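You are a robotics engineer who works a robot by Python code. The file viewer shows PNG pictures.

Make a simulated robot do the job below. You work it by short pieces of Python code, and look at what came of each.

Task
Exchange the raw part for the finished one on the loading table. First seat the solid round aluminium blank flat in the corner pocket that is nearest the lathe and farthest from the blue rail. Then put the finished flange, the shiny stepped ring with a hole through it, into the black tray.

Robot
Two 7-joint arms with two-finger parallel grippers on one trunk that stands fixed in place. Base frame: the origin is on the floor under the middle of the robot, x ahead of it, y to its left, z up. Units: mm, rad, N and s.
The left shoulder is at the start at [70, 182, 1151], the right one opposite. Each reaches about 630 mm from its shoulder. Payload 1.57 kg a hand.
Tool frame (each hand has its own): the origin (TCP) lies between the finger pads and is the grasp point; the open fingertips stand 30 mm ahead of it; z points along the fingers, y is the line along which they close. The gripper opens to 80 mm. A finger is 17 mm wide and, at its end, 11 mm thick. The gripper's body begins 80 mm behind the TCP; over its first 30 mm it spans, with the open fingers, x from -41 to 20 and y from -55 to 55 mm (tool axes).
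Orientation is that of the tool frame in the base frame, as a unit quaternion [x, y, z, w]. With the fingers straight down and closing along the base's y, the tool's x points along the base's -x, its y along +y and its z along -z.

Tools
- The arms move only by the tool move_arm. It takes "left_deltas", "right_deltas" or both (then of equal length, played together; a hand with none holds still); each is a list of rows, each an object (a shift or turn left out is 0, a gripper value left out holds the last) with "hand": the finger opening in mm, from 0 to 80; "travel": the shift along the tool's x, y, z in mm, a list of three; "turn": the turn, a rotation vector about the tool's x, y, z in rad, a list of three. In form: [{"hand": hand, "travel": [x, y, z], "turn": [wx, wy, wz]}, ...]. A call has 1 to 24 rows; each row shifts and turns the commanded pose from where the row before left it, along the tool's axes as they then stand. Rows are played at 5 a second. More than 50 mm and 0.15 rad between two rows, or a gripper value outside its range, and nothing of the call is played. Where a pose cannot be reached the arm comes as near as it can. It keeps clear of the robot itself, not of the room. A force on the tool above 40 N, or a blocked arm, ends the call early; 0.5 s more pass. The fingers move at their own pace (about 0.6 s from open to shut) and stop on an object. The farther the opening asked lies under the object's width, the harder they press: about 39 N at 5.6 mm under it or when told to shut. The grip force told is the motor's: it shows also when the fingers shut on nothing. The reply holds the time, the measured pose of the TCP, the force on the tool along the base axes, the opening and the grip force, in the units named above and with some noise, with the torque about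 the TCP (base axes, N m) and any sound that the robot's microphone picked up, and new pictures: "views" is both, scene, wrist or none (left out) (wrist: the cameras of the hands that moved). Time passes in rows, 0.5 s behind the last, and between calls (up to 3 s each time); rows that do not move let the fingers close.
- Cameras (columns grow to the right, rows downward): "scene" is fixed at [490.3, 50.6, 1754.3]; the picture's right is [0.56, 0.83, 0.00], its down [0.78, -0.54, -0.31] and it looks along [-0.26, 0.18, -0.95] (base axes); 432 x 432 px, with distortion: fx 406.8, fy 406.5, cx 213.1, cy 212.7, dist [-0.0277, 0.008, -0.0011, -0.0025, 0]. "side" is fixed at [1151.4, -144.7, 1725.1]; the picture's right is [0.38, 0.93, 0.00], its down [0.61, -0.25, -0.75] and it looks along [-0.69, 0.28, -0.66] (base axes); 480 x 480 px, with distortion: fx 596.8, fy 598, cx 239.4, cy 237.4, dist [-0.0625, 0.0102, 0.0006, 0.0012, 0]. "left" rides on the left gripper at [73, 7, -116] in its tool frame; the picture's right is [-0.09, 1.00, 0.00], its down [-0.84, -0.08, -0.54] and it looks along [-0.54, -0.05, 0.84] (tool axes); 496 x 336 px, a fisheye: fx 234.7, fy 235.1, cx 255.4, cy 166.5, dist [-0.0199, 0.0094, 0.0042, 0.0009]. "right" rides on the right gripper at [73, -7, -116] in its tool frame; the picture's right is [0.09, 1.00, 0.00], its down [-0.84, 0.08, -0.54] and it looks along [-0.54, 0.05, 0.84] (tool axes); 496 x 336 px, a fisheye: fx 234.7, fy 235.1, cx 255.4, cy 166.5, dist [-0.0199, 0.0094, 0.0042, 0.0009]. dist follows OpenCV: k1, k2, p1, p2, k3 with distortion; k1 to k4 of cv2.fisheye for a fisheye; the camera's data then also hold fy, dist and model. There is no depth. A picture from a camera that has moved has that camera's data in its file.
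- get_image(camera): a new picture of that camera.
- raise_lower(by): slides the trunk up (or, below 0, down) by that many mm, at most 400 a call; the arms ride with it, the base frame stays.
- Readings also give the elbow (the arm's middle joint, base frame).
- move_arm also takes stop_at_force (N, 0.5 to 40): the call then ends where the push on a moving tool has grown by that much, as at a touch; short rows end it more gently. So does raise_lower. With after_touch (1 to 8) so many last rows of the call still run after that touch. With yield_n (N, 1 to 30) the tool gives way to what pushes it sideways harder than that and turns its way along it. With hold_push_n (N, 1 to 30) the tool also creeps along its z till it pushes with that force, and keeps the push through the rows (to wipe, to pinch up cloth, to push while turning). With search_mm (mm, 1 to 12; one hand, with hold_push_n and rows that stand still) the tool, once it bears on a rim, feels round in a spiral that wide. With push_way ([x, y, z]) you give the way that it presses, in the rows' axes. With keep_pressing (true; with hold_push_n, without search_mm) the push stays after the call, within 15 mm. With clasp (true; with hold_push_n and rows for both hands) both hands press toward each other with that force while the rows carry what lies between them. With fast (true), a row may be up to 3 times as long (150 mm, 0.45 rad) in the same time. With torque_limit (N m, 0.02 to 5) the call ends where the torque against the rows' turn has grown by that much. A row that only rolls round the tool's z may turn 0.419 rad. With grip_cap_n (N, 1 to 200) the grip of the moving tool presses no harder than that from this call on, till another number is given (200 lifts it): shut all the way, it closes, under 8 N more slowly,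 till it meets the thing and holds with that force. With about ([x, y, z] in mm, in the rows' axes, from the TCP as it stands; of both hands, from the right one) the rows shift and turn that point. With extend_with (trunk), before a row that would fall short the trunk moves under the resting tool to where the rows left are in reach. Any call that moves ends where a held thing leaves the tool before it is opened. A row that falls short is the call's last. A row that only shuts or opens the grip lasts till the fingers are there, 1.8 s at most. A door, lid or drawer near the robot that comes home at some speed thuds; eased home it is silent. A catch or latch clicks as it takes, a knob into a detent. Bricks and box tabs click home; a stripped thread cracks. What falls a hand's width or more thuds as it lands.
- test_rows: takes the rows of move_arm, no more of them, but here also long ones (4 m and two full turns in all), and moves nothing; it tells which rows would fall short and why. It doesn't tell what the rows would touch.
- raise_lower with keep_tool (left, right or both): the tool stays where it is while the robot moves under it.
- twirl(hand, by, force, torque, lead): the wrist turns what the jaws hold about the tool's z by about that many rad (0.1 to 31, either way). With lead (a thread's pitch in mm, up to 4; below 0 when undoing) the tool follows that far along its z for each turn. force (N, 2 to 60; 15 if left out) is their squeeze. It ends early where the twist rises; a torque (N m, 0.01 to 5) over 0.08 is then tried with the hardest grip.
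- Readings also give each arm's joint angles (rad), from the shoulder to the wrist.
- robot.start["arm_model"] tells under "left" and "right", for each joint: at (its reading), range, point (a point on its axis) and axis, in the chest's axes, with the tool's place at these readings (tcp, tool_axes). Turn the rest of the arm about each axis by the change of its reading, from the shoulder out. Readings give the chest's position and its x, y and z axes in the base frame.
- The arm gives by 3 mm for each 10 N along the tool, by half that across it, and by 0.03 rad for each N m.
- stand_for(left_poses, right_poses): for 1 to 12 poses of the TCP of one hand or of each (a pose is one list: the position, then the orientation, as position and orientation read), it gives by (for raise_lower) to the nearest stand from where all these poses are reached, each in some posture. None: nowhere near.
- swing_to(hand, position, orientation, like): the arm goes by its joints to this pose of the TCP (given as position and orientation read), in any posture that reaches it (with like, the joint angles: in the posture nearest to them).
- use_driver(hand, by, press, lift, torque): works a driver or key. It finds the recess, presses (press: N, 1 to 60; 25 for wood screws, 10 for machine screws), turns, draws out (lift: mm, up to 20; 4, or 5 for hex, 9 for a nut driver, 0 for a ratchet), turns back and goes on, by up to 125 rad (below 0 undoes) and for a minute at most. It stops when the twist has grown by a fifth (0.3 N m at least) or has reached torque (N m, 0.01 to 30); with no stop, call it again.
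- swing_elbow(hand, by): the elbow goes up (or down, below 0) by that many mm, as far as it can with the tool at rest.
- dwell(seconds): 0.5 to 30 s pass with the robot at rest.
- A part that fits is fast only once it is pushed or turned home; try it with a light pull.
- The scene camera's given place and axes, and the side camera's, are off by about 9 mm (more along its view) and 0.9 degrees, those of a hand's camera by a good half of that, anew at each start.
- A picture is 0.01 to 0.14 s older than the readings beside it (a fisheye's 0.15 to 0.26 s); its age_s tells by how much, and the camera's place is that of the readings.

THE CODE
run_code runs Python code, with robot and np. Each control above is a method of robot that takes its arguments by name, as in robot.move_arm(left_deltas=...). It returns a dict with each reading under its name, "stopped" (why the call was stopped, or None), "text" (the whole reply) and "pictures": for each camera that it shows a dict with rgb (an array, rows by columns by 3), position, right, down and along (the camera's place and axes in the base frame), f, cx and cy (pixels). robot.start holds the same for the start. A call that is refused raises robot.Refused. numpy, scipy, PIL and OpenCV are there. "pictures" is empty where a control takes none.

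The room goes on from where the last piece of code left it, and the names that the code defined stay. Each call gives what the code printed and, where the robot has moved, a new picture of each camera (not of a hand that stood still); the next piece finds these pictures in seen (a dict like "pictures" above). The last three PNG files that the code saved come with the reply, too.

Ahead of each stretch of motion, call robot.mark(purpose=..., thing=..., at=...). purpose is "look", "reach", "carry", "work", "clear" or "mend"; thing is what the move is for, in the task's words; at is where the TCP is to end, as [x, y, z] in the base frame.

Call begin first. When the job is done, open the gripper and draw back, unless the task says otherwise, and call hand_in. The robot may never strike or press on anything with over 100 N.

Request:
begin()

```text
The code runs in /workdir/runs/start0.
time_s: 0.0
left_position: [269.5, 313.8, 1097.4]
left_orientation: [0.0, 1.0, -0.001, -0.001]
left_wrist_force: [0.3, 0.0, -0.4]
left_torque: [0.0, 0.01, 0.02]
left_grip_width: 80.0
left_grasp_force: 0.1
left_joint angles: [0.094, 2.044, 0.293, 1.881, 2.149, -1.763, 0.417]
left_elbow: [78.6, 374.0, 1259.5]
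right_position: [278.0, 18.3, 1041.1]
right_orientation: [0.0, 1.0, -0.001, -0.001]
right_wrist_force: [0.2, 1.3, 0.6]
right_torque: [0.02, 0.02, 0.02]
right_grip_width: 79.9
right_grasp_force: 0.2
right_joint angles: [1.84, 0.105, -1.382, 1.756, -1.265, 1.726, -1.442]
right_elbow: [282.5, -182.7, 1213.4]
trunk travel left (down, up): [-788.0, 152.0]
chest position: [2.2, 2.7, 1152.0]
chest axes: [[1.0, 0.0004, -0.0019], [-0.0004, 1.0, -0.0017], [0.0019, 0.0017, 1.0]]
at 0 s; pictures: scene, right, left, side
```

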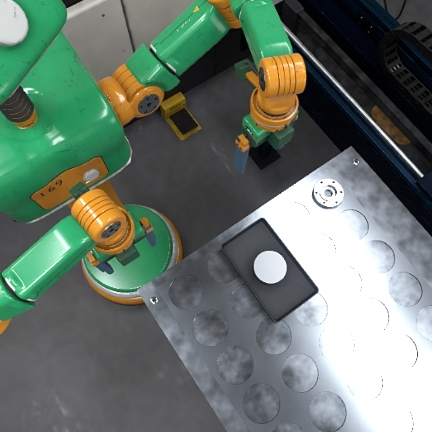

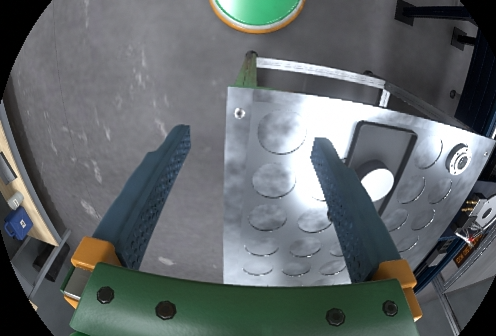

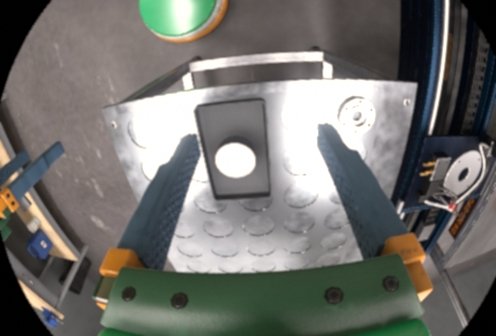

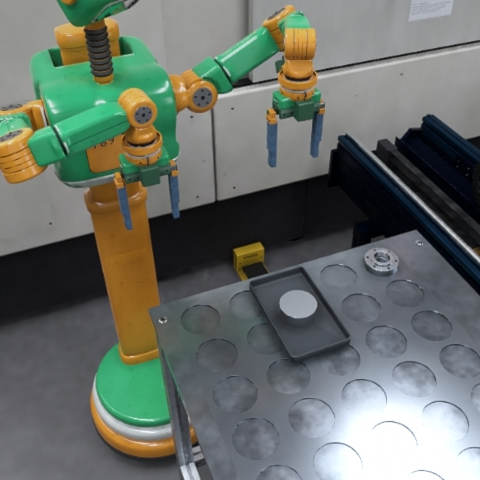

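```python
from PIL import Image
import cv2, json
S=robot.start
print(S.keys())
P=S['pictures']
for k,v in P.items():
    print(k,{a:(b if a!='rgb' else b.shape) for a,b in v.items()})
    Image.fromarray(v['rgb']).resize((v['rgb'].shape[1]*3,v['rgb'].shape[0]*3),Image.LANCZOS).save(f'{k}0.png')
print(S['arm_model'])
import os; print(os.getcwd())
```

```text
dict_keys(['stopped', 'text', 'time_s', 'left_position', 'left_orientation', 'left_wrist_force', 'left_torque', 'left_grip_width', 'left_grasp_force', 'left_joint angles', 'left_elbow', 'right_position', 'right_orientation', 'right_wrist_force', 'right_torque', 'right_grip_width', 'right_grasp_force', 'right_joint angles', 'right_elbow', 'trunk travel left (down, up)', 'chest position', 'chest axes', 'pictures', 'arm_model'])
scene {'position': array([ 490.3,   50.6, 1754.3]), 'right': array([0.5642, 0.8256, 0.    ]), 'down': array([ 0.784 , -0.5358, -0.3134]), 'along': array([-0.2588,  0.1769, -0.9496]), 'f': 406.8, 'cx': 213.1, 'cy': 212.7, 'fy': 406.5, 'dist': array([-0.0277,  0.008 , -0.0011, -0.0025,  0.    ]), 'model': 'radial', 'age_s': 0.047, 'rgb': (432, 432, 3)}
right {'position': array([ 206.2,   11.8, 1157.7]), 'right': array([-9.220e-02,  9.957e-01,  1.000e-04]), 'down': array([0.837 , 0.0774, 0.5417]), 'along': array([ 0.5394,  0.05  , -0.8405]), 'f': 234.7, 'cx': 255.4, 'cy': 166.5, 'fy': 235.1, 'dist': array([-0.0199,  0.0094,  0.0042,  0.0009]), 'model': 'fisheye', 'age_s': 0.169, 'rgb': (336, 496, 3)}
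left {'position': array([ 196.6,  319.8, 1214.6]), 'right': array([ 9.120e-02,  9.958e-01, -4.000e-04]), 'down': array([ 0.8373, -0.0764,  0.5413]), 'along': array([ 0.5391, -0.0497, -0.8407]), 'f': 234.7, 'cx': 255.4, 'cy': 166.5, 'fy': 235.1, 'dist': array([-0.0199,  0.0094,  0.0042,  0.0009]), 'model': 'fisheye', 'age_s': 0.24, 'rgb': (336, 496, 3)}
side {'position': array([1151.4, -144.7, 1725.1]), 'right': array([0.3761, 0.9266, 0.    ]), 'down': array([ 0.6144, -0.2494, -0.7485]), 'along': array([-0.6936,  0.2815, -0.6631]), 'f': 596.8, 'cx': 239.4, 'cy': 237.4, 'fy': 598.0, 'dist': array([-0.0625,  0.0102,  0.0006,  0.0012,  0.    ]), 'model': 'radial', 'age_s': 0.023, 'rgb': (480, 480, 3)}
{'left': {'at': [0.0939, 2.04378, 0.29374, 1.88059, 2.14902, -1.76313, 0.41678], 'range': [[-1.15192, 2.96706], [-0.40143, 2.56563], [-2.56563, 2.56563], [0.03491, 2.51327], [-2.86234, 2.86234], [-2.00713, 2.00713], [-3.00197, 3.00197]], 'point': [[67.8, 127.8, 0.2], [67.8, 180.1, 0.2], [64.9, 238.3, 30.1], [79.0, 371.3, 107.4], [142.3, 363.8, 131.9], [265.3, 309.3, 158.3], [265.5, 309.4, 103.3]], 'axis': [[0.0, -1.0, -0.0017], [0.9954, -0.0002, 0.0956], [0.0436, -0.8894, -0.455], [0.3697, 0.4374, -0.8197], [-0.8972, 0.3974, -0.1926], [-0.4043, -0.9146, -0.0036], [-0.0028, -0.0027, 1.0]], 'slides': [False, False, False, False, False, False, False], 'tcp': [265.9, 309.9, -51.7], 'tool_axes': [[-1.0, -0.0005, -0.0028], [-0.0005, 1.0, 0.0027], [0.0028, 0.0027, -1.0]]}, 'right': {'at': [1.84045, 0.10524, -1.38248, 1.75528, -1.26467, 1.72665, -1.44182], 'range': [[-1.15192, 2.96706], [-0.40143, 2.56563], [-2.56563, 2.56563], [0.03491, 2.51327], [-2.86234, 2.86234], [-2.00713, 2.00713], [-3.00197, 3.00197]], 'point': [[67.8, -131.8, -0.3], [67.8, -184.0, -0.4], [130.5, -190.9, 17.1],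 [278.1, -185.2, 62.5], [291.2, -120.3, 79.4], [273.7, 13.9, 101.0], [273.9, 14.1, 46.0]], 'axis': [[0.0, -1.0, -0.0017], [0.2683, 0.0017, -0.9633], [0.958, -0.1055, 0.2666], [-0.2825, -0.1879, 0.9407], [-0.1274, 0.9793, 0.1573], [-0.9917, -0.1285, -0.0031], [0.0028, 0.0025, -1.0]], 'slides': [False, False, False, False, False, False, False], 'tcp': [274.3, 14.5, -109.0], 'tool_axes': [[-1.0, 0.0001, -0.0028], [0.0001, 1.0, 0.0025], [0.0028, 0.0025, -1.0]]}}
/workdir/runs/start0
at 0 s; pictures: right0.png, left0.png, side0.png
```

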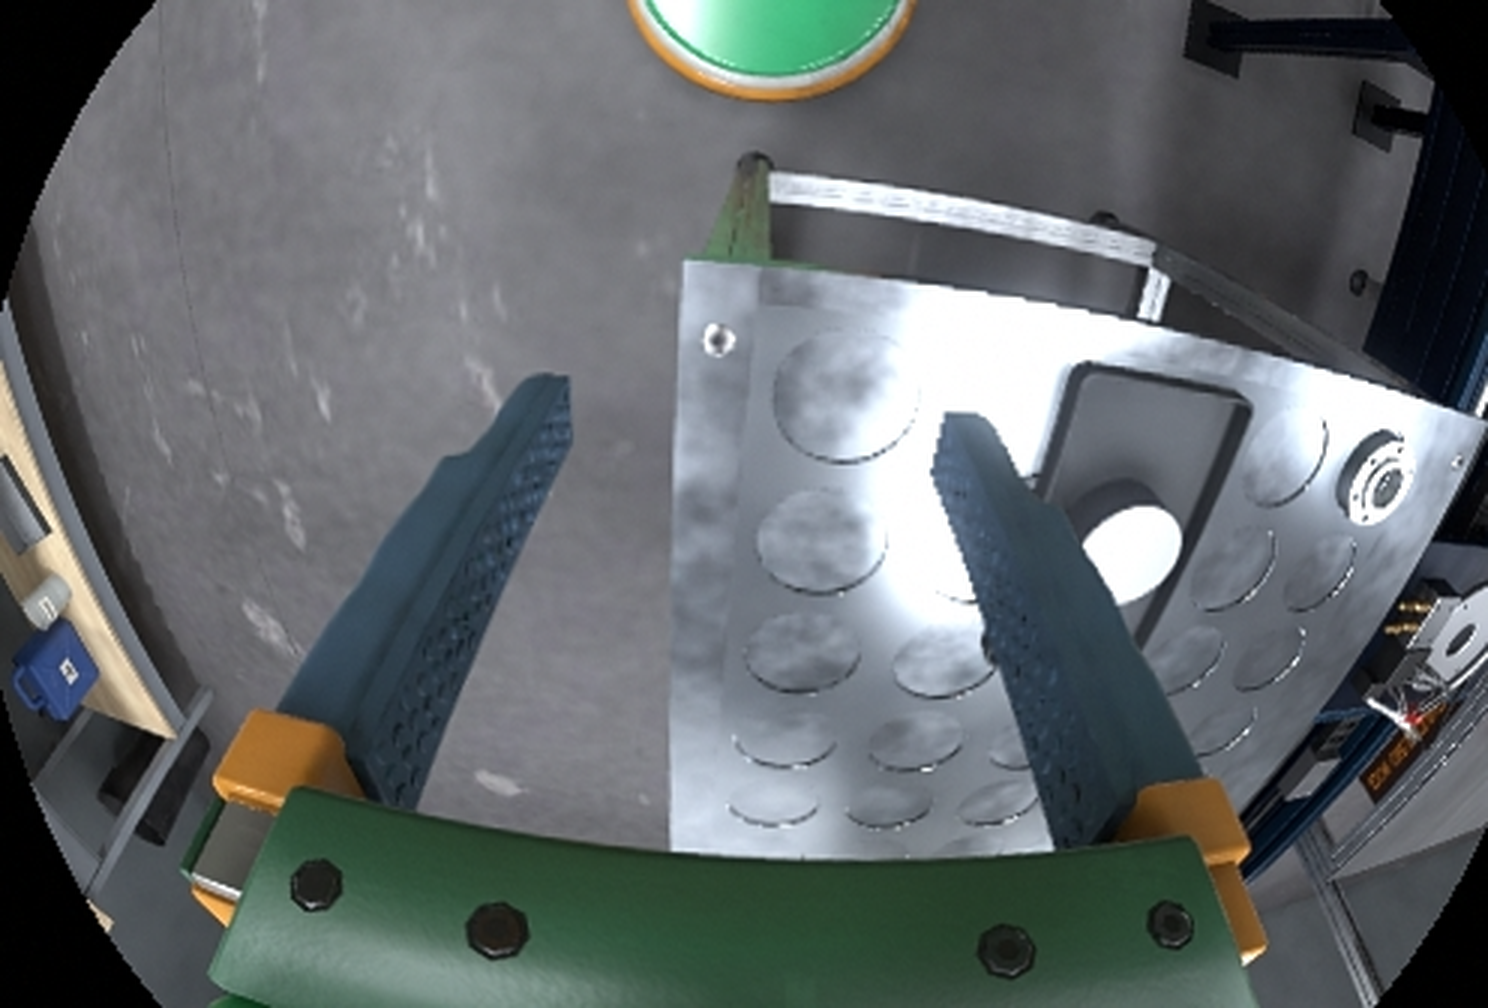

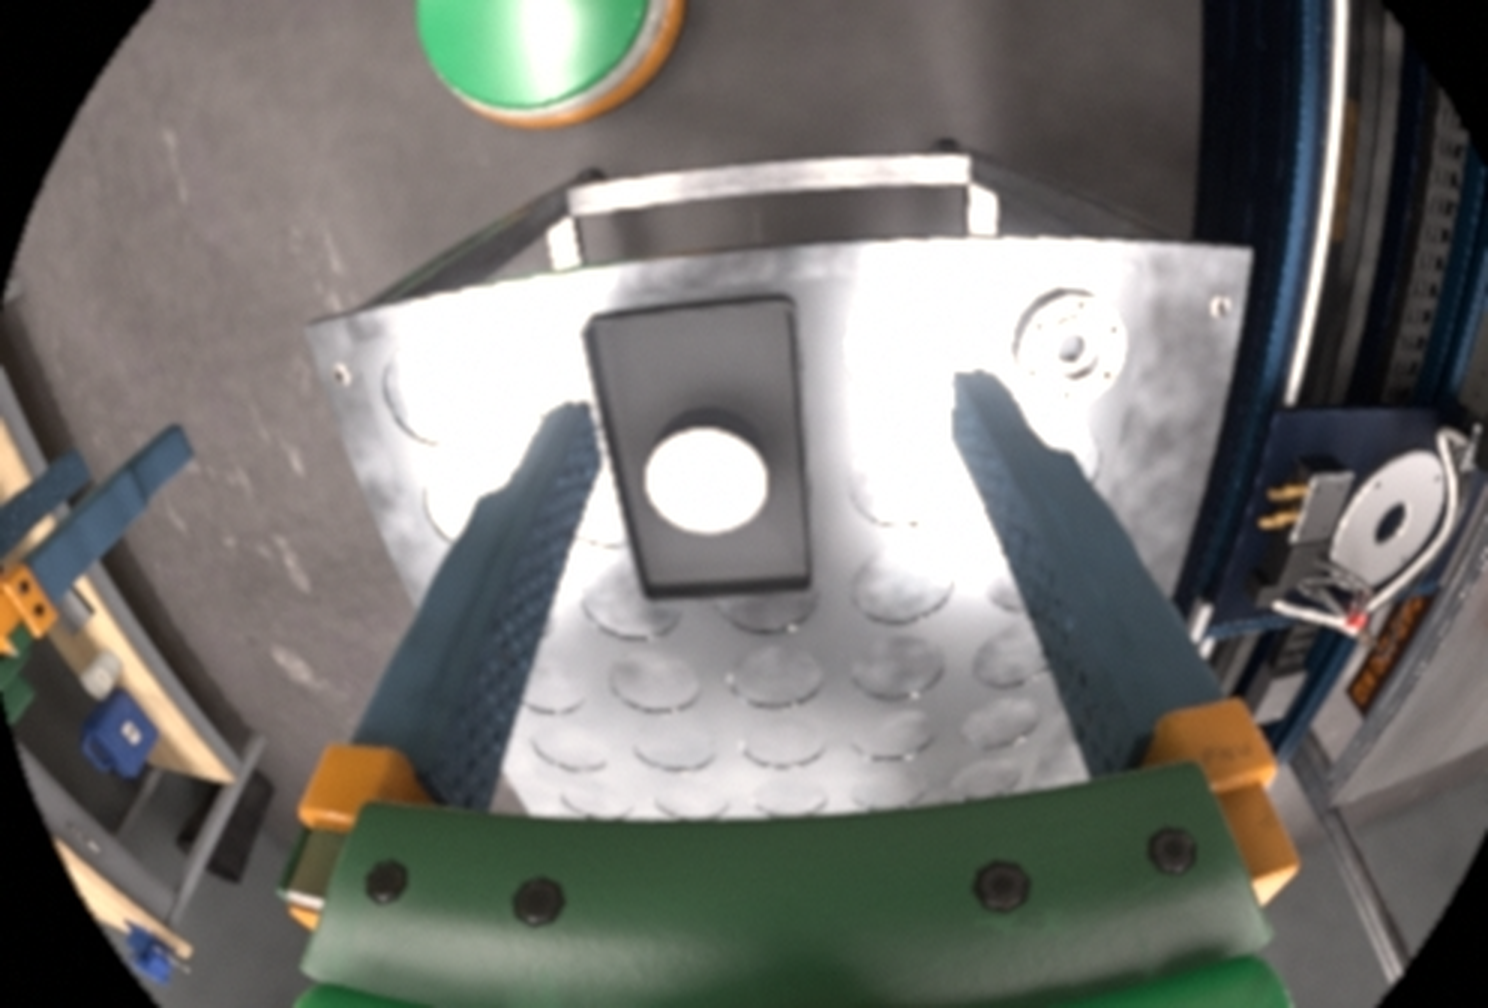

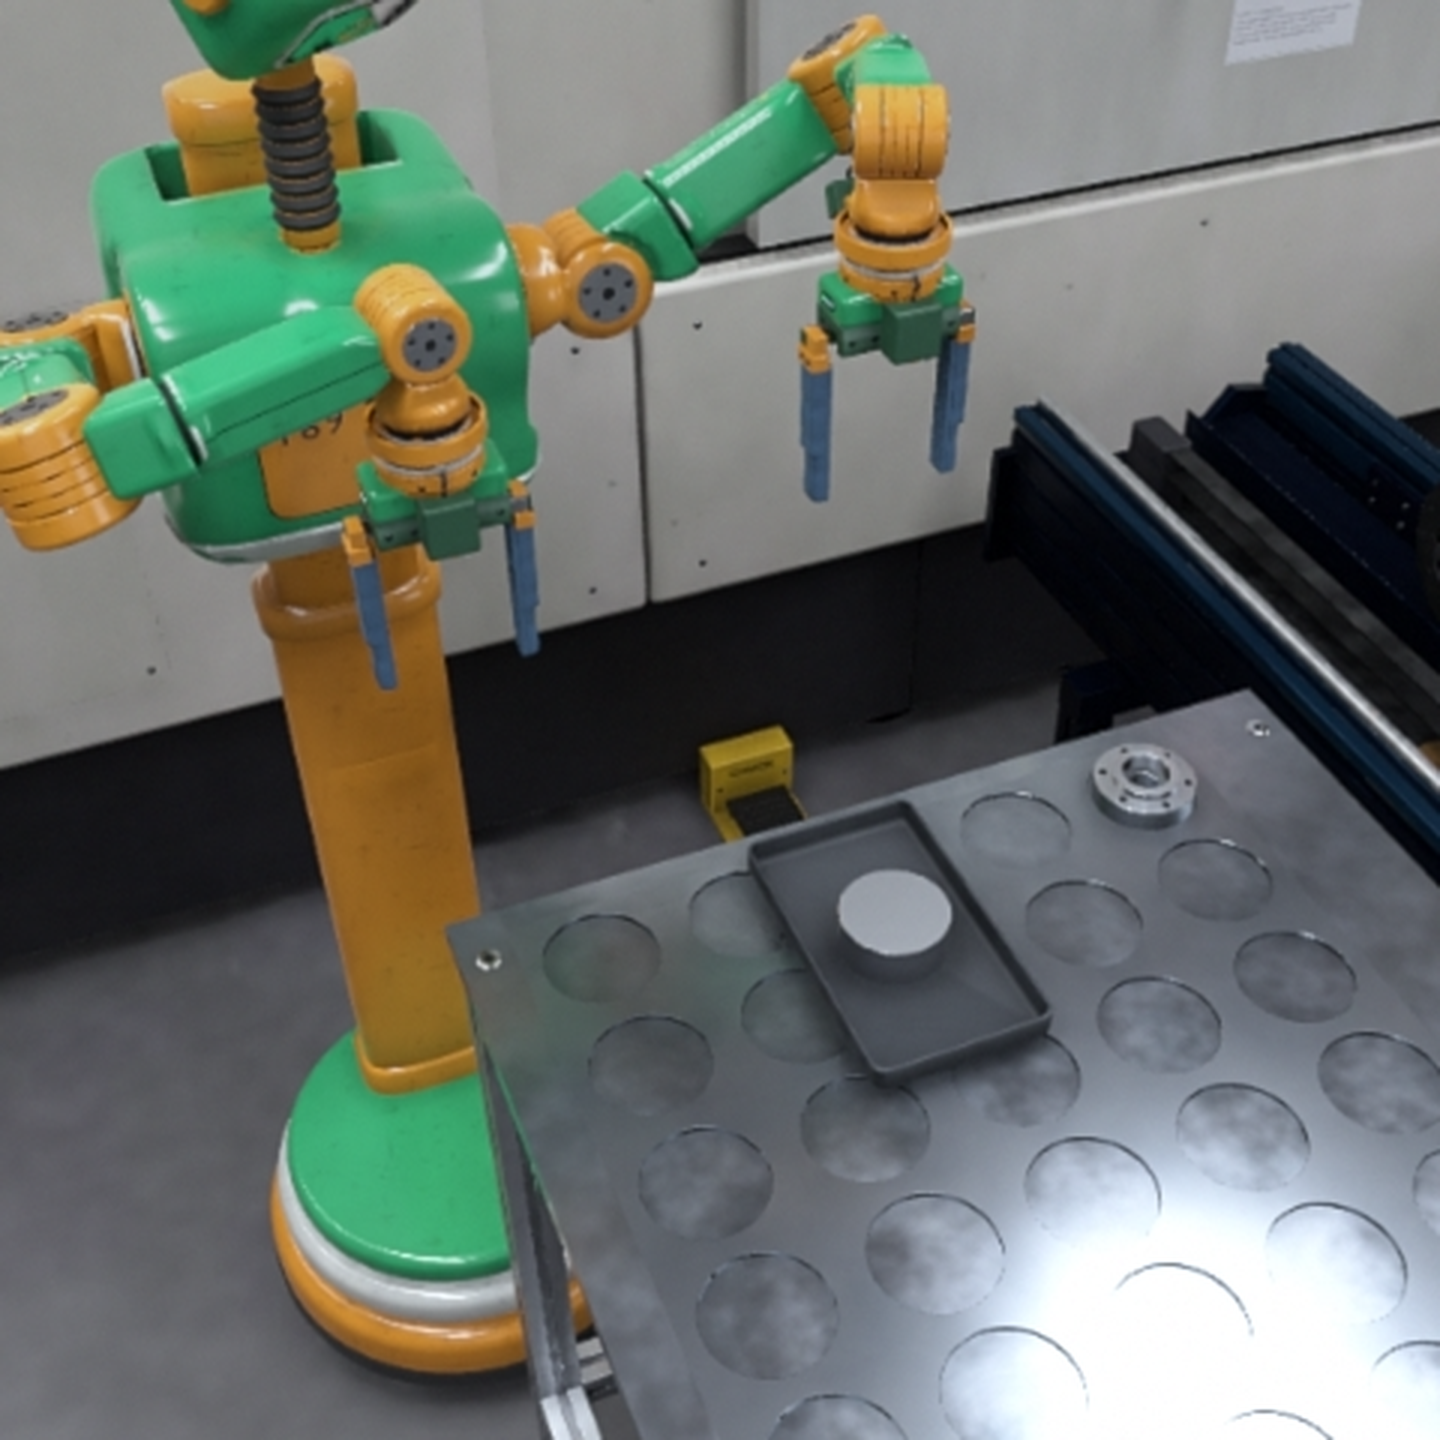

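View /workdir/runs/start0/scene0.png

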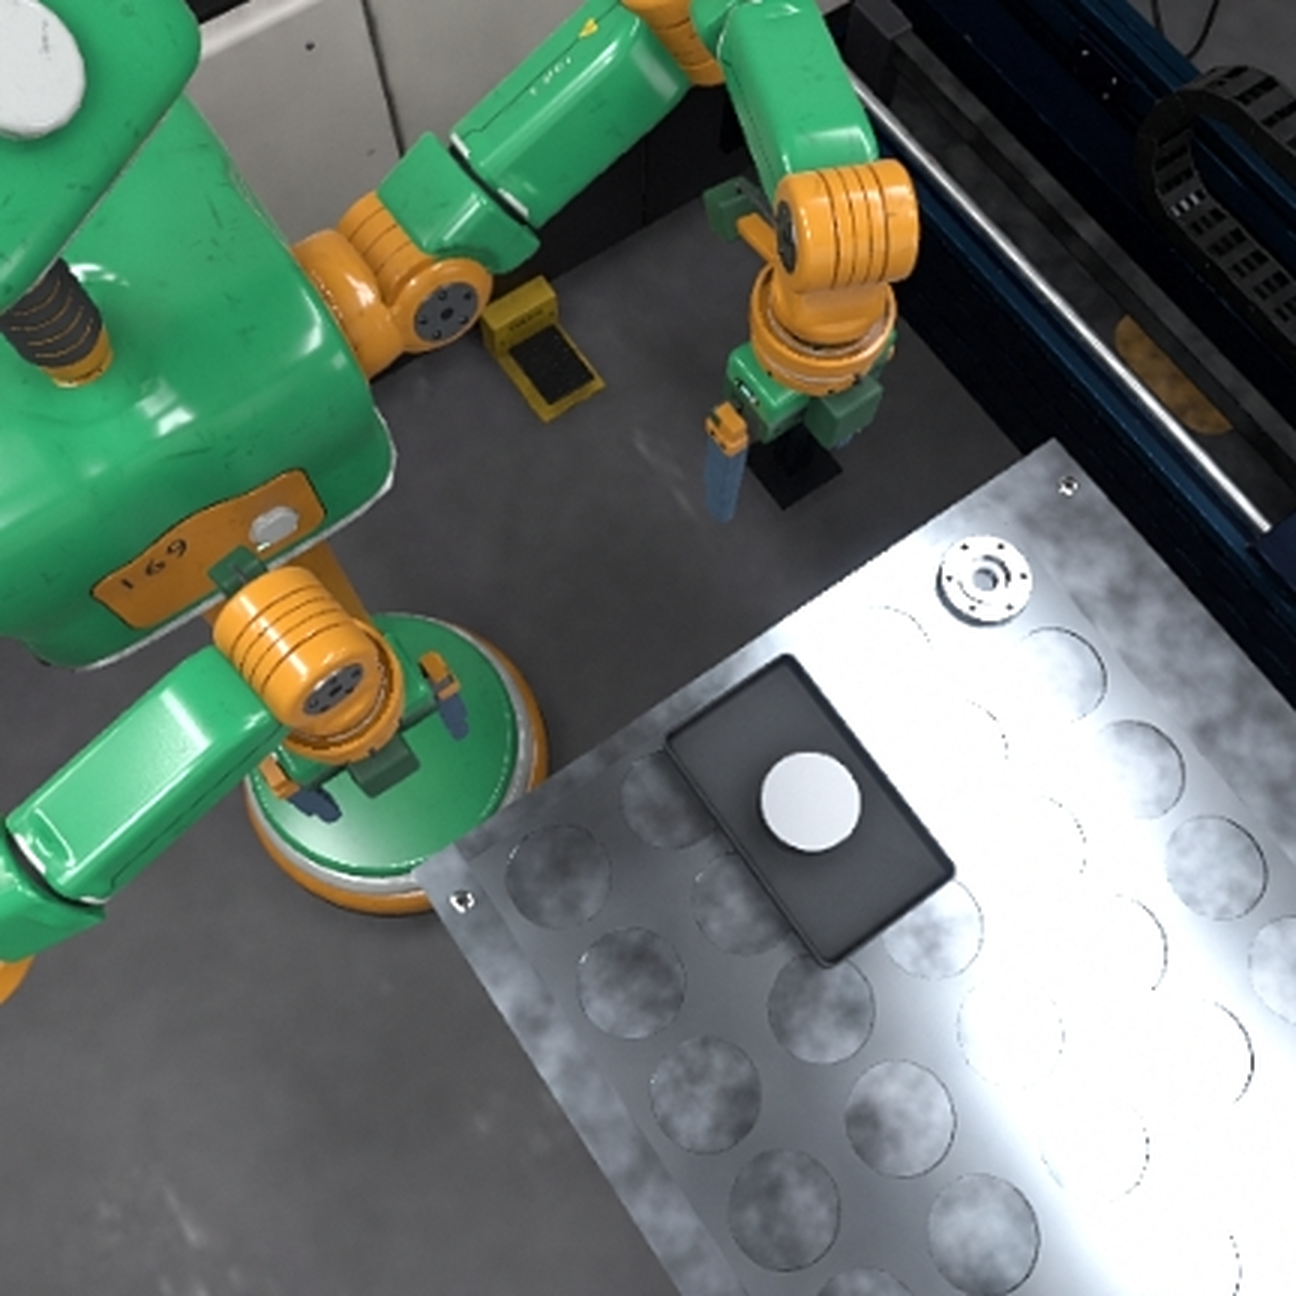

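```python
from scipy.spatial.transform import Rotation as Rot
from scipy.optimize import least_squares
def camR(c): return np.stack([c['right'],c['down'],c['along']],1)
def K(c): return np.array([[c['f'],0,c['cx']],[0,c['fy'],c['cy']],[0,0,1.]])
def projc(c,Xc):
    Xc=np.atleast_2d(Xc).astype(float); d=c['dist']
    if c['model']=='fisheye':
        r=np.hypot(Xc[:,0],Xc[:,1]); th=np.arctan2(r,Xc[:,2])
        td=th*(1+d[0]*th**2+d[1]*th**4+d[2]*th**6+d[3]*th**8)
        s=td/np.maximum(r,1e-9); x=Xc[:,0]*s; y=Xc[:,1]*s
    else:
        a=Xc[:,0]/Xc[:,2]; b=Xc[:,1]/Xc[:,2]; r2=a*a+b*b
        k=1+d[0]*r2+d[1]*r2**2+d[4]*r2**3
        x=a*k+2*d[2]*a*b+d[3]*(r2+2*a*a); y=b*k+d[2]*(r2+2*b*b)+2*d[3]*a*b
    return np.stack([c['f']*x+c['cx'],c['fy']*y+c['cy']],1)
def proj(c,X):
    return projc(c,(np.atleast_2d(X)-c['position'])@camR(c))
def rays(c,uv):
    uv=np.atleast_2d(np.array(uv,float))
    if c['model']=='fisheye':
        x=(uv[:,0]-c['cx'])/c['f']; y=(uv[:,1]-c['cy'])/c['fy']; td=np.hypot(x,y); th=td.copy(); d=c['dist']
        for _ in range(30): th=td/(1+d[0]*th**2+d[1]*th**4+d[2]*th**6+d[3]*th**8)
        s=np.sin(th)/np.maximum(td,1e-9); v=np.stack([x*s,y*s,np.cos(th)],1)
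    else:
        p=cv2.undistortPoints(uv.reshape(-1,1,2),K(c),c['dist']).reshape(-1,2)
        v=np.c_[p,np.ones(len(p))]; v/=np.linalg.norm(v,axis=1)[:,None]
    return v@camR(c).T
def onz(c,uv,z):
    r=rays(c,uv); t=(z-c['position'][2])/r[:,2]; return c['position']+r*t[:,None]
def tri(obs):
    A=np.zeros((3,3)); b=np.zeros(3)
    for c,uv in obs:
        r=rays(c,uv)[0]; r/=np.linalg.norm(r); M=np.eye(3)-np.outer(r,r); A+=M; b+=M@c['position']
    X=np.linalg.solve(A,b)
    return X,[np.round(proj(c,X)[0]-uv,1) for c,uv in obs]
f3=lambda p:(np.array(p,float)+0.5)/3-0.5
pts={'screwA':dict(scene=(461,901),side=(488,959),right=(718,339),left=(341,374)),
'screwB':dict(scene=(1068,486),side=(1259,729),right=(1458,462),left=(1219,306)),
'cornA':dict(scene=(413,872),side=(446,927),right=(684,260),left=(307,324)),
'cornB':dict(scene=(1055,437),side=(1249,688),left=(1252,248)),
'blank':dict(scene=(811,802),side=(895,912),left=(706,480),right=(1130,555)),
'flange':dict(scene=(987,578),side=(1145,770),left=(1072,347),right=(1387,485)),
'pocket':dict(scene=(558,876),side=(601,957),right=(846,397)),
'pocket10':dict(scene=(631,982),side=(650,1065),right=(822,542)),
'pocket20':dict(scene=(705,1094),side=(706,1182),right=(802,652)),
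}
np.set_printoptions(suppress=True,precision=2,linewidth=160)
for n,o in pts.items():
    X,e=tri([(P[k],f3(v)) for k,v in o.items()]); print(n,X,e)
def crop(c,u0,v0,u1,v1,s,name):
    im=Image.fromarray(c['rgb'][v0:v1,u0:u1]).resize(((u1-u0)*s,(v1-v0)*s),Image.BICUBIC); im.save(name)
crop(P['side'],355,235,410,290,16,'a.png')
crop(P['scene'],303,168,355,220,16,'b.png')
crop(P['right'],435,132,485,187,16,'c.png')
```

```text
screwA [334.43  -0.92 790.38] [array([3.7, 1.6]), array([-7.3, -3.2]), array([ 1.5, -2.6]), array([3.1, 1.4])]
screwB [335.24 631.82 791.56] [array([7.4, 0.8]), array([-5.3, -3.7]), array([-2.5, -3.1]), array([0.2, 1. ])]
cornA [292.27 -20.54 786.97] [array([3.4, 1.2]), array([-7.7, -3. ]), array([ 2.5, -2.3]), array([3.1, 1.6])]
cornB [286.38 662.07 775.61] [array([6.2, 0.3]), array([-4.3, -0.6]), array([-1.6, -2.4])]
blank [430.48 263.99 826.92] [array([5. , 1.9]), array([-5.6, -3.4]), array([2.8, 1.8]), array([-1.9, -3.6])]
flange [360.97 506.84 810.96] [array([6.2, 0.2]), array([-5.6, -2.8]), array([1.7, 2.3]), array([-2.9, -3.4])]
pocket [363.68  74.57 787.17] [array([5.4, 2.2]), array([-5.7, -1.9]), array([ 1.5, -2.7])]
pocket10 [463.66  74.4  790.19] [array([5. , 3.1]), array([-5.5, -2.6]), array([ 1.7, -2.8])]
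pocket20 [561.28  74.02 792.74] [array([5. , 3.3]), array([-6.1, -2.7]), array([ 1.8, -2.4])]
at 0 s; pictures: a.png, b.png, c.png
```

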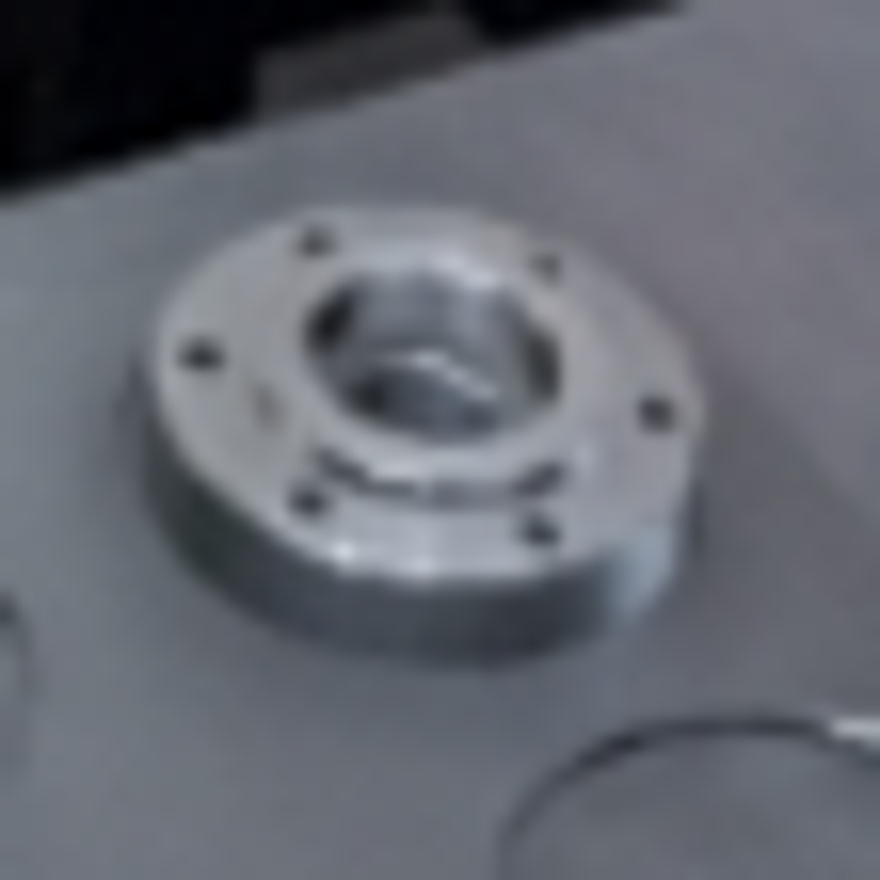

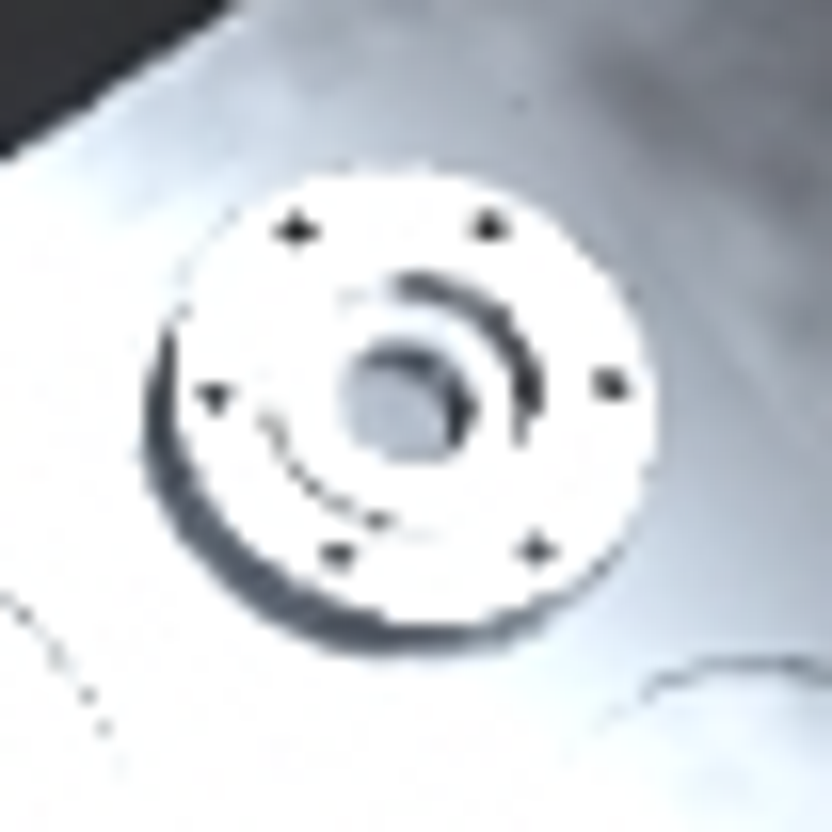

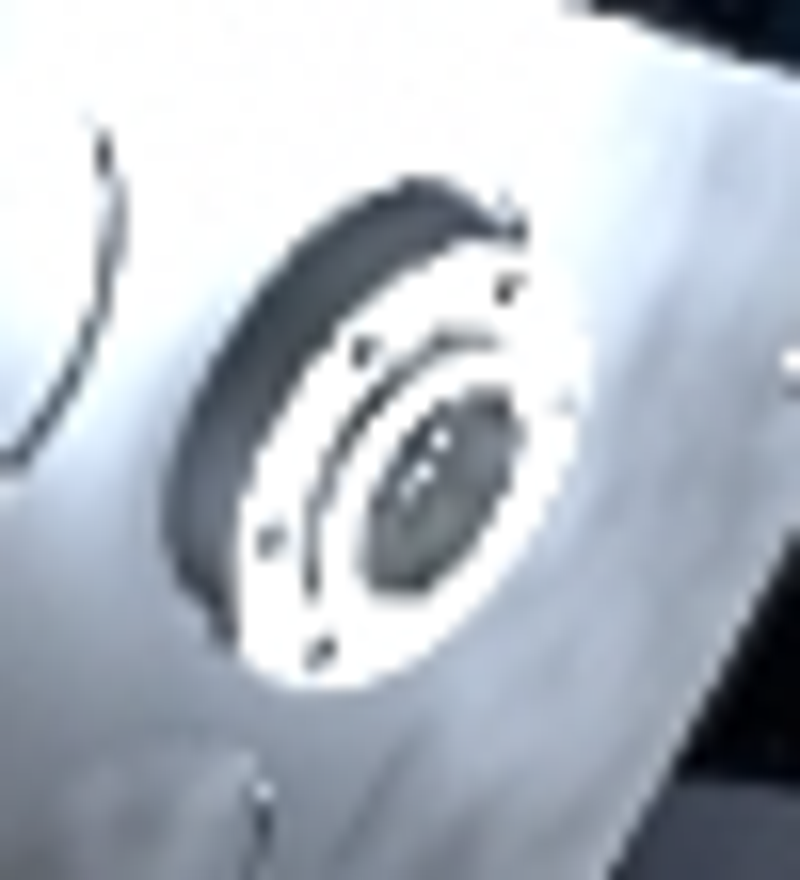

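```python
def avg(cam,n=6):
    ims=[]
    for i in range(n):
        r=robot.get_image(camera=cam); c=r['pictures'][cam]; ims.append(c)
    c=dict(ims[-1]); c['rgbf']=np.mean([i['rgb'].astype(float) for i in ims],0); c['rgb']=np.clip(c['rgbf']+.5,0,255).astype(np.uint8)
    for k in ['position','right','down','along']:
        c[k]=np.mean([i[k] for i in ims],0)
    c['reply']={k:v for k,v in r.items() if k!='pictures'}
    return c
A0={k:avg(k) for k in ['scene','side','left','right']}
print(A0['left']['reply'])
for k in A0: print(k,A0[k]['position'],A0[k]['along']*100)
crop(A0['right'],140,70,420,290,5,'a.png')
crop(A0['left'],140,70,420,290,5,'b.png')
crop(A0['side'],140,220,420,440,5,'c.png')
```

```text
{'stopped': None, 'text': 'taken', 'taken': ''}
scene [ 490.3   50.6 1754.3] [-25.88  17.69 -94.96]
side [1151.4 -144.7 1725.1] [-69.36  28.15 -66.31]
left [ 196.6  319.8 1214.6] [ 53.91  -4.97 -84.07]
right [ 206.2   11.8 1157.7] [ 53.94   5.   -84.05]
at 0 s; pictures: a.png, b.png, c.png
```

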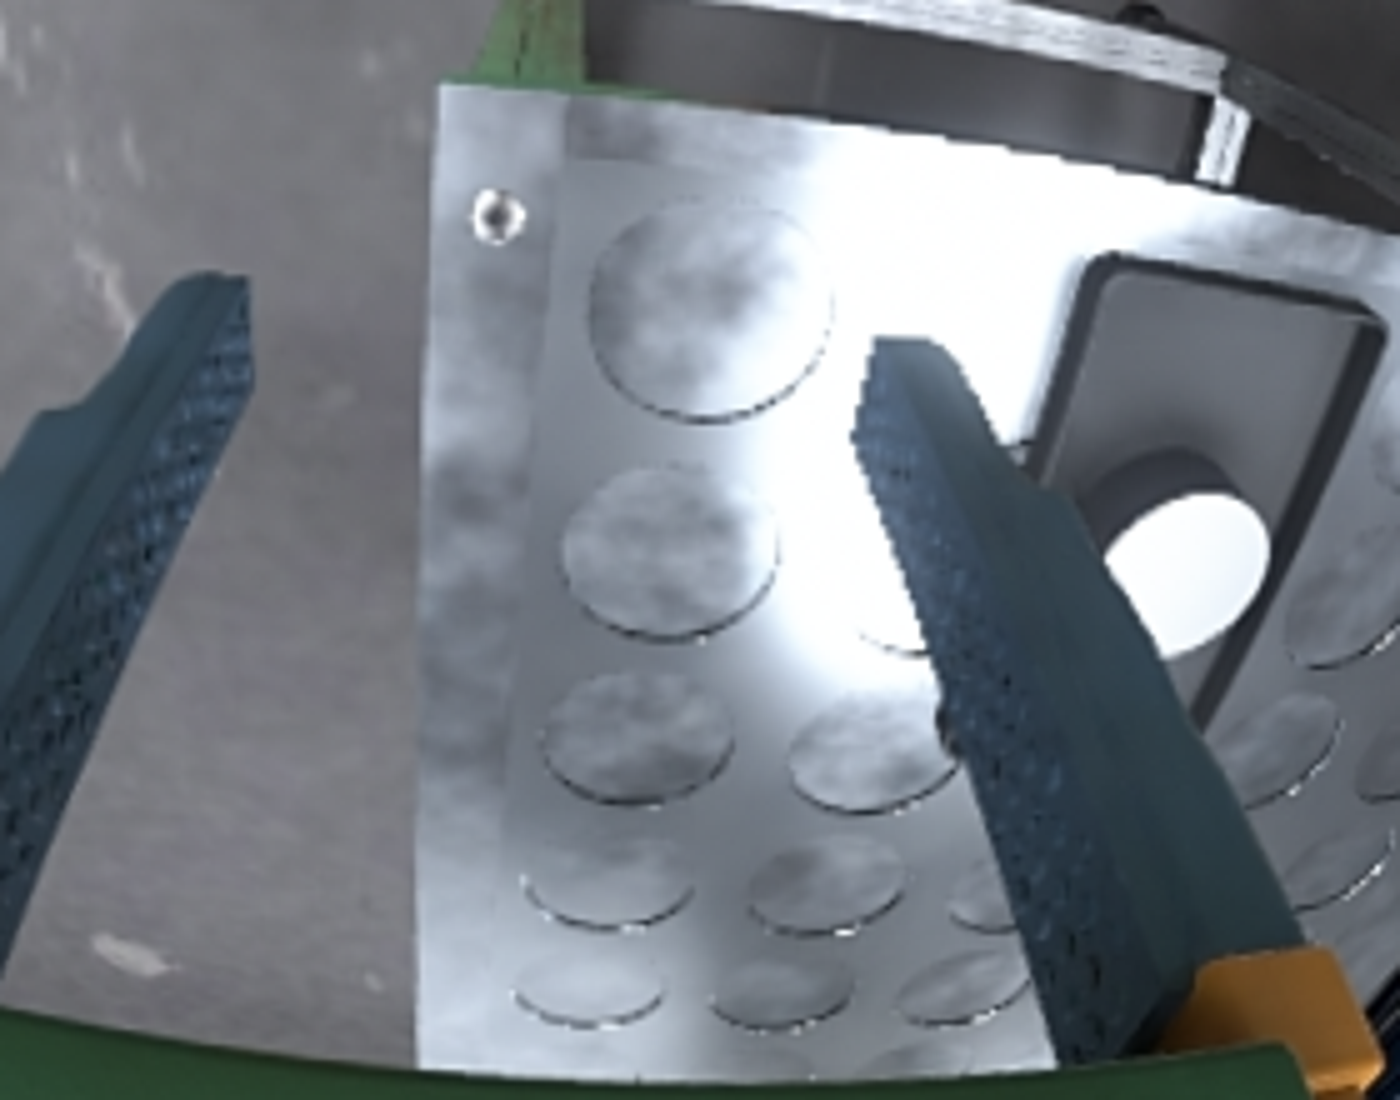

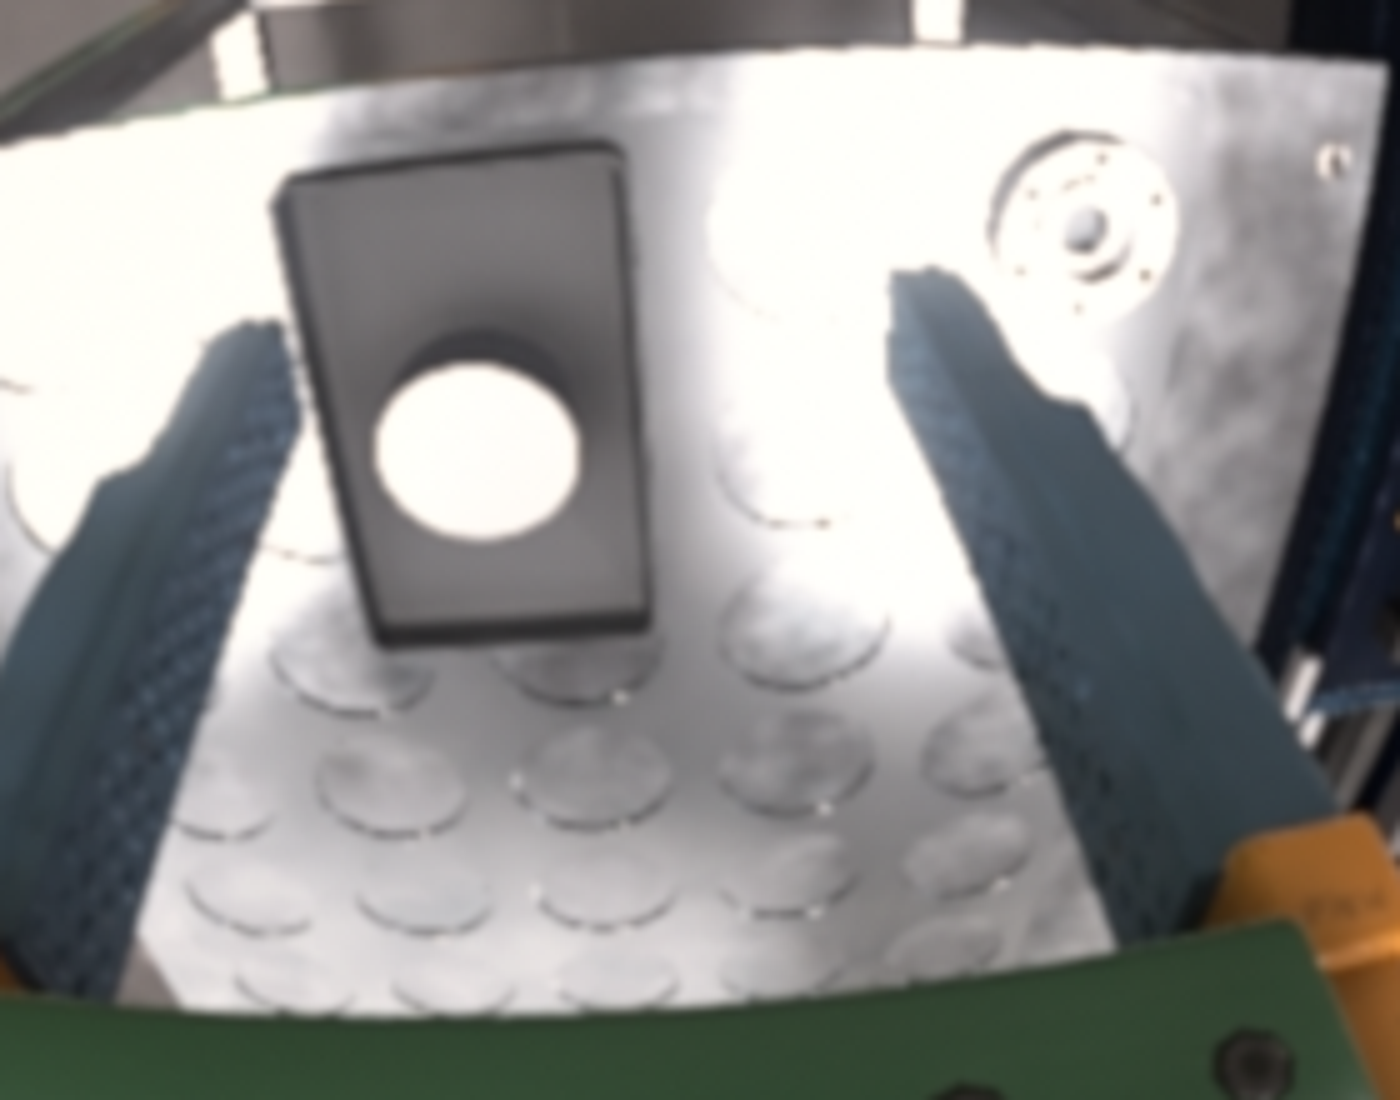

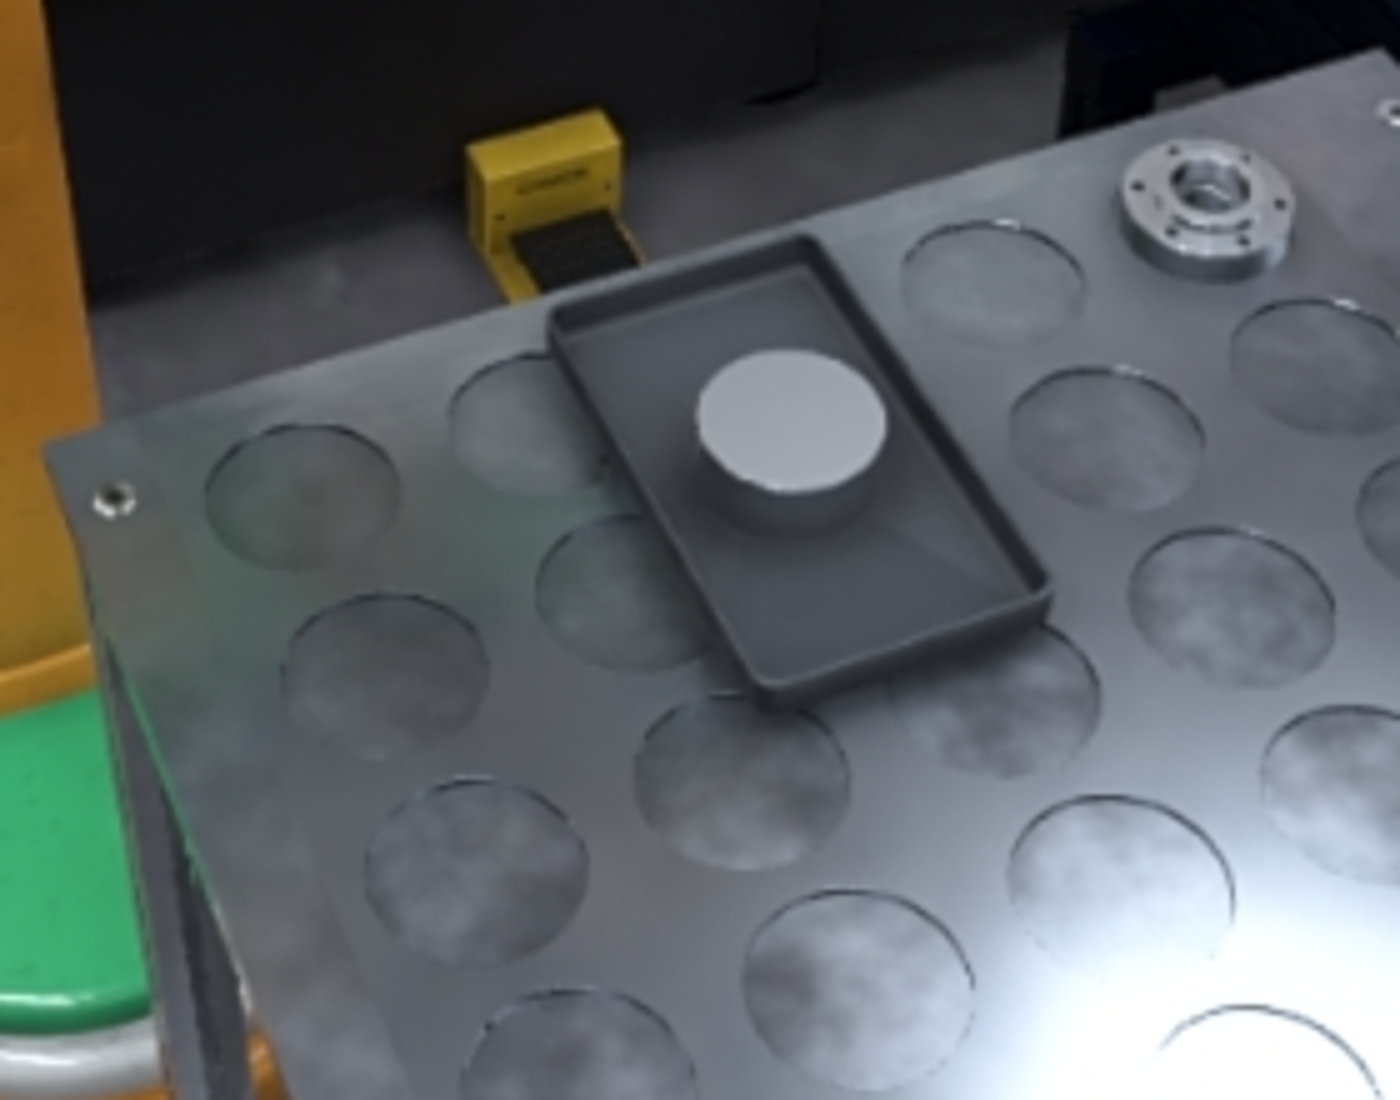

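```python
f5=lambda p,o=(140,70):(np.array(p,float)+0.5)/5-0.5+np.array(o)
grid={'scene':{(0,0):(558,876),(1,0):(631,982),(2,0):(705,1094),(3,0):(784,1210),(2,1):(820,1009),(3,1):(900,1119),(4,1):(983,1235),(2,2):(932,927),(3,2):(1011,1033),(1,4):(1058,674),(2,4):(1136,769),(3,4):(1217,867)},
'side':{(0,0):(601,957),(1,0):(650,1065),(2,0):(706,1182),(3,0):(766,1314),(2,1):(865,1128),(3,1):(935,1253),(3,2):(1093,1194),(0,3):(1016,830),(1,3):(1084,923),(2,3):(1159,1024),(3,3):(1242,1136),(4,3):(1336,1262),(1,4):(1214,879),(2,4):(1295,976),(3,4):(1383,1083)},
'right':{(0,0):(710,310),(1,0):(670,552),(2,0):(637,738),(3,0):(607,882),(4,0):(588,990),(2,1):(878,752),(3,1):(826,886),(4,1):(781,991),(4,2):(967,987)},
'left':{(2,3):(805,628),(3,3):(796,762),(3,2):(595,775),(3,1):(391,784),(4,1):(425,890),(4,2):(606,885)}}
G={k:{ij:(f3(p) if k in('scene','side') else f5(p)) for ij,p in v.items()} for k,v in grid.items()}
def adj(c,d):
    c=dict(c); R=camR(c); U,_,Vt=np.linalg.svd(R); R=U@Vt
    c['position']=c['position']+R@d[:3]; R2=R@Rot.from_rotvec(d[3:]).as_matrix()
    c['right'],c['down'],c['along']=R2.T; return c
def circ(x,y,z,r,n=48):
    t=np.linspace(0,2*np.pi,n,endpoint=False); return np.stack([x+r*np.cos(t),y+r*np.sin(t),np.full(n,z)],1)
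def ectr(c,x,y,z,r):
    p=proj(c,circ(x,y,z,r,96)); return (p.max(0)+p.min(0))/2
cams=['scene','side','left','right']
def gp(g,i,j):
    x0,y0,z0,yaw,px,py=g; return np.array([x0+i*px*np.cos(yaw)-j*py*np.sin(yaw),y0+i*px*np.sin(yaw)+j*py*np.cos(yaw),z0])
names=['screwA','screwB','cornA','cornB','blank']
def res(p):
    C={k:adj(A0[k],p[6*i:6*i+6]) for i,k in enumerate(cams)}; g=p[24:30]; r=[]
    for i,k in enumerate(cams):
        s=1 if k in('scene','side') else .55
        r+=list(p[6*i:6*i+3]/(np.array([5,5,8])*s))+list(p[6*i+3:6*i+6]/(0.009*s))
        for ij,uv in G[k].items(): r+=list((ectr(C[k],*gp(g,*ij),41)-uv)/0.5)
    for m,n in enumerate(names):
        X=p[30+3*m:33+3*m]
        for k,uv in pts[n].items():
            r+=list(((proj(C[k],X)[0] if n!='blank' else ectr(C[k],*X,37.5))-f3(uv))/0.6)
    return np.array(r)
p0=np.r_[np.zeros(24),363,74,790,0,100,108,np.concatenate([tri([(P[k],f3(v)) for k,v in pts[n].items()])[0] for n in names])]
sol=least_squares(res,p0,x_scale='jac',loss='soft_l1'); p=sol.x
cov=np.linalg.inv(sol.jac.T@sol.jac); sd=np.sqrt(np.diag(cov))
print(sol.cost,len(sol.fun),np.abs(sol.fun).max())
for i,k in enumerate(cams): print(k,p[6*i:6*i+3],np.degrees(p[6*i+3:6*i+6]))
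print(p[24:30],sd[24:30]); print(p[30:].reshape(-1,3),sd[30:].reshape(-1,3))
D={k:p[6*i:6*i+6] for i,k in enumerate(cams)}; g=p[24:30]
def Rq(q): return Rot.from_quat(q).as_matrix()
def overlay(c,curves,box,s,name,gamma=1):
    u0,v0,u1,v1=box
    src=c['rgb'][v0:v1,u0:u1]
    if gamma!=1: src=(255*(src/255.)**gamma).astype(np.uint8)
    im=np.array(Image.fromarray(src).resize(((u1-u0)*s,(v1-v0)*s),Image.BICUBIC))
    for X in curves:
        q=(proj(c,X)-[u0,v0]+.5)*s-.5
        for a in q: cv2.circle(im,(int(round(a[0])),int(round(a[1]))),1,(255,0,0),-1)
    Image.fromarray(im).save(name)
def seg(a,b,n=12): return np.linspace(a,b,n)
def fingers(pos,R,w):
    out=[]
    for s in(-1,1):
        cs=[np.array([x,s*y,30.]) for x,y in[(-8.5,w/2),(8.5,w/2),(8.5,w/2+11),(-8.5,w/2+11)]]
        for i in range(4):
            out.append(seg(cs[i],cs[(i+1)%4])); out.append(seg(cs[i],cs[i]-[0,0,60],20))
    return [o@R.T+pos for o in out]
FL=fingers(np.array(S['left_position']),Rq(S['left_orientation']),80); FR=fingers(np.array(S['right_position']),Rq(S['right_orientation']),80)
overlay(adj(A0['side'],D['side']),FL+FR,(100,90,340,240),6,'a.png')
overlay(adj(A0['right'],D['right']),FR,(120,100,380,240),6,'b.png',.7)
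overlay(adj(A0['left'],D['left']),FL,(130,100,390,240),6,'c.png',.7)
```

```text
23.855315308211868 146 3.4851984717755107
scene [-1.16  2.16 -6.56] [0.06 0.57 0.47]
side [-1.94 -6.35 -0.51] [ 0.5  -0.63  0.36]
left [-0.17  0.81 -0.15] [-0.99 -0.12 -0.2 ]
right [ 1.3  -1.06  7.4 ] [ 0.01  0.18 -0.1 ]
[361.39  71.55 806.54  -0.    96.53 106.63] [3.   2.52 4.77 0.   0.67 0.75]
[[333.73  -0.35 807.07]
 [335.81 619.56 805.76]
 [292.93 -19.46 804.74]
 [292.29 641.17 806.11]
 [428.09 258.86 842.03]] [[3.02 2.73 4.89]
 [3.49 4.93 5.33]
 [3.03 2.76 4.98]
 [3.51 5.23 5.62]
 [3.15 2.66 4.65]]
at 0 s; pictures: a.png, b.png, c.png
```

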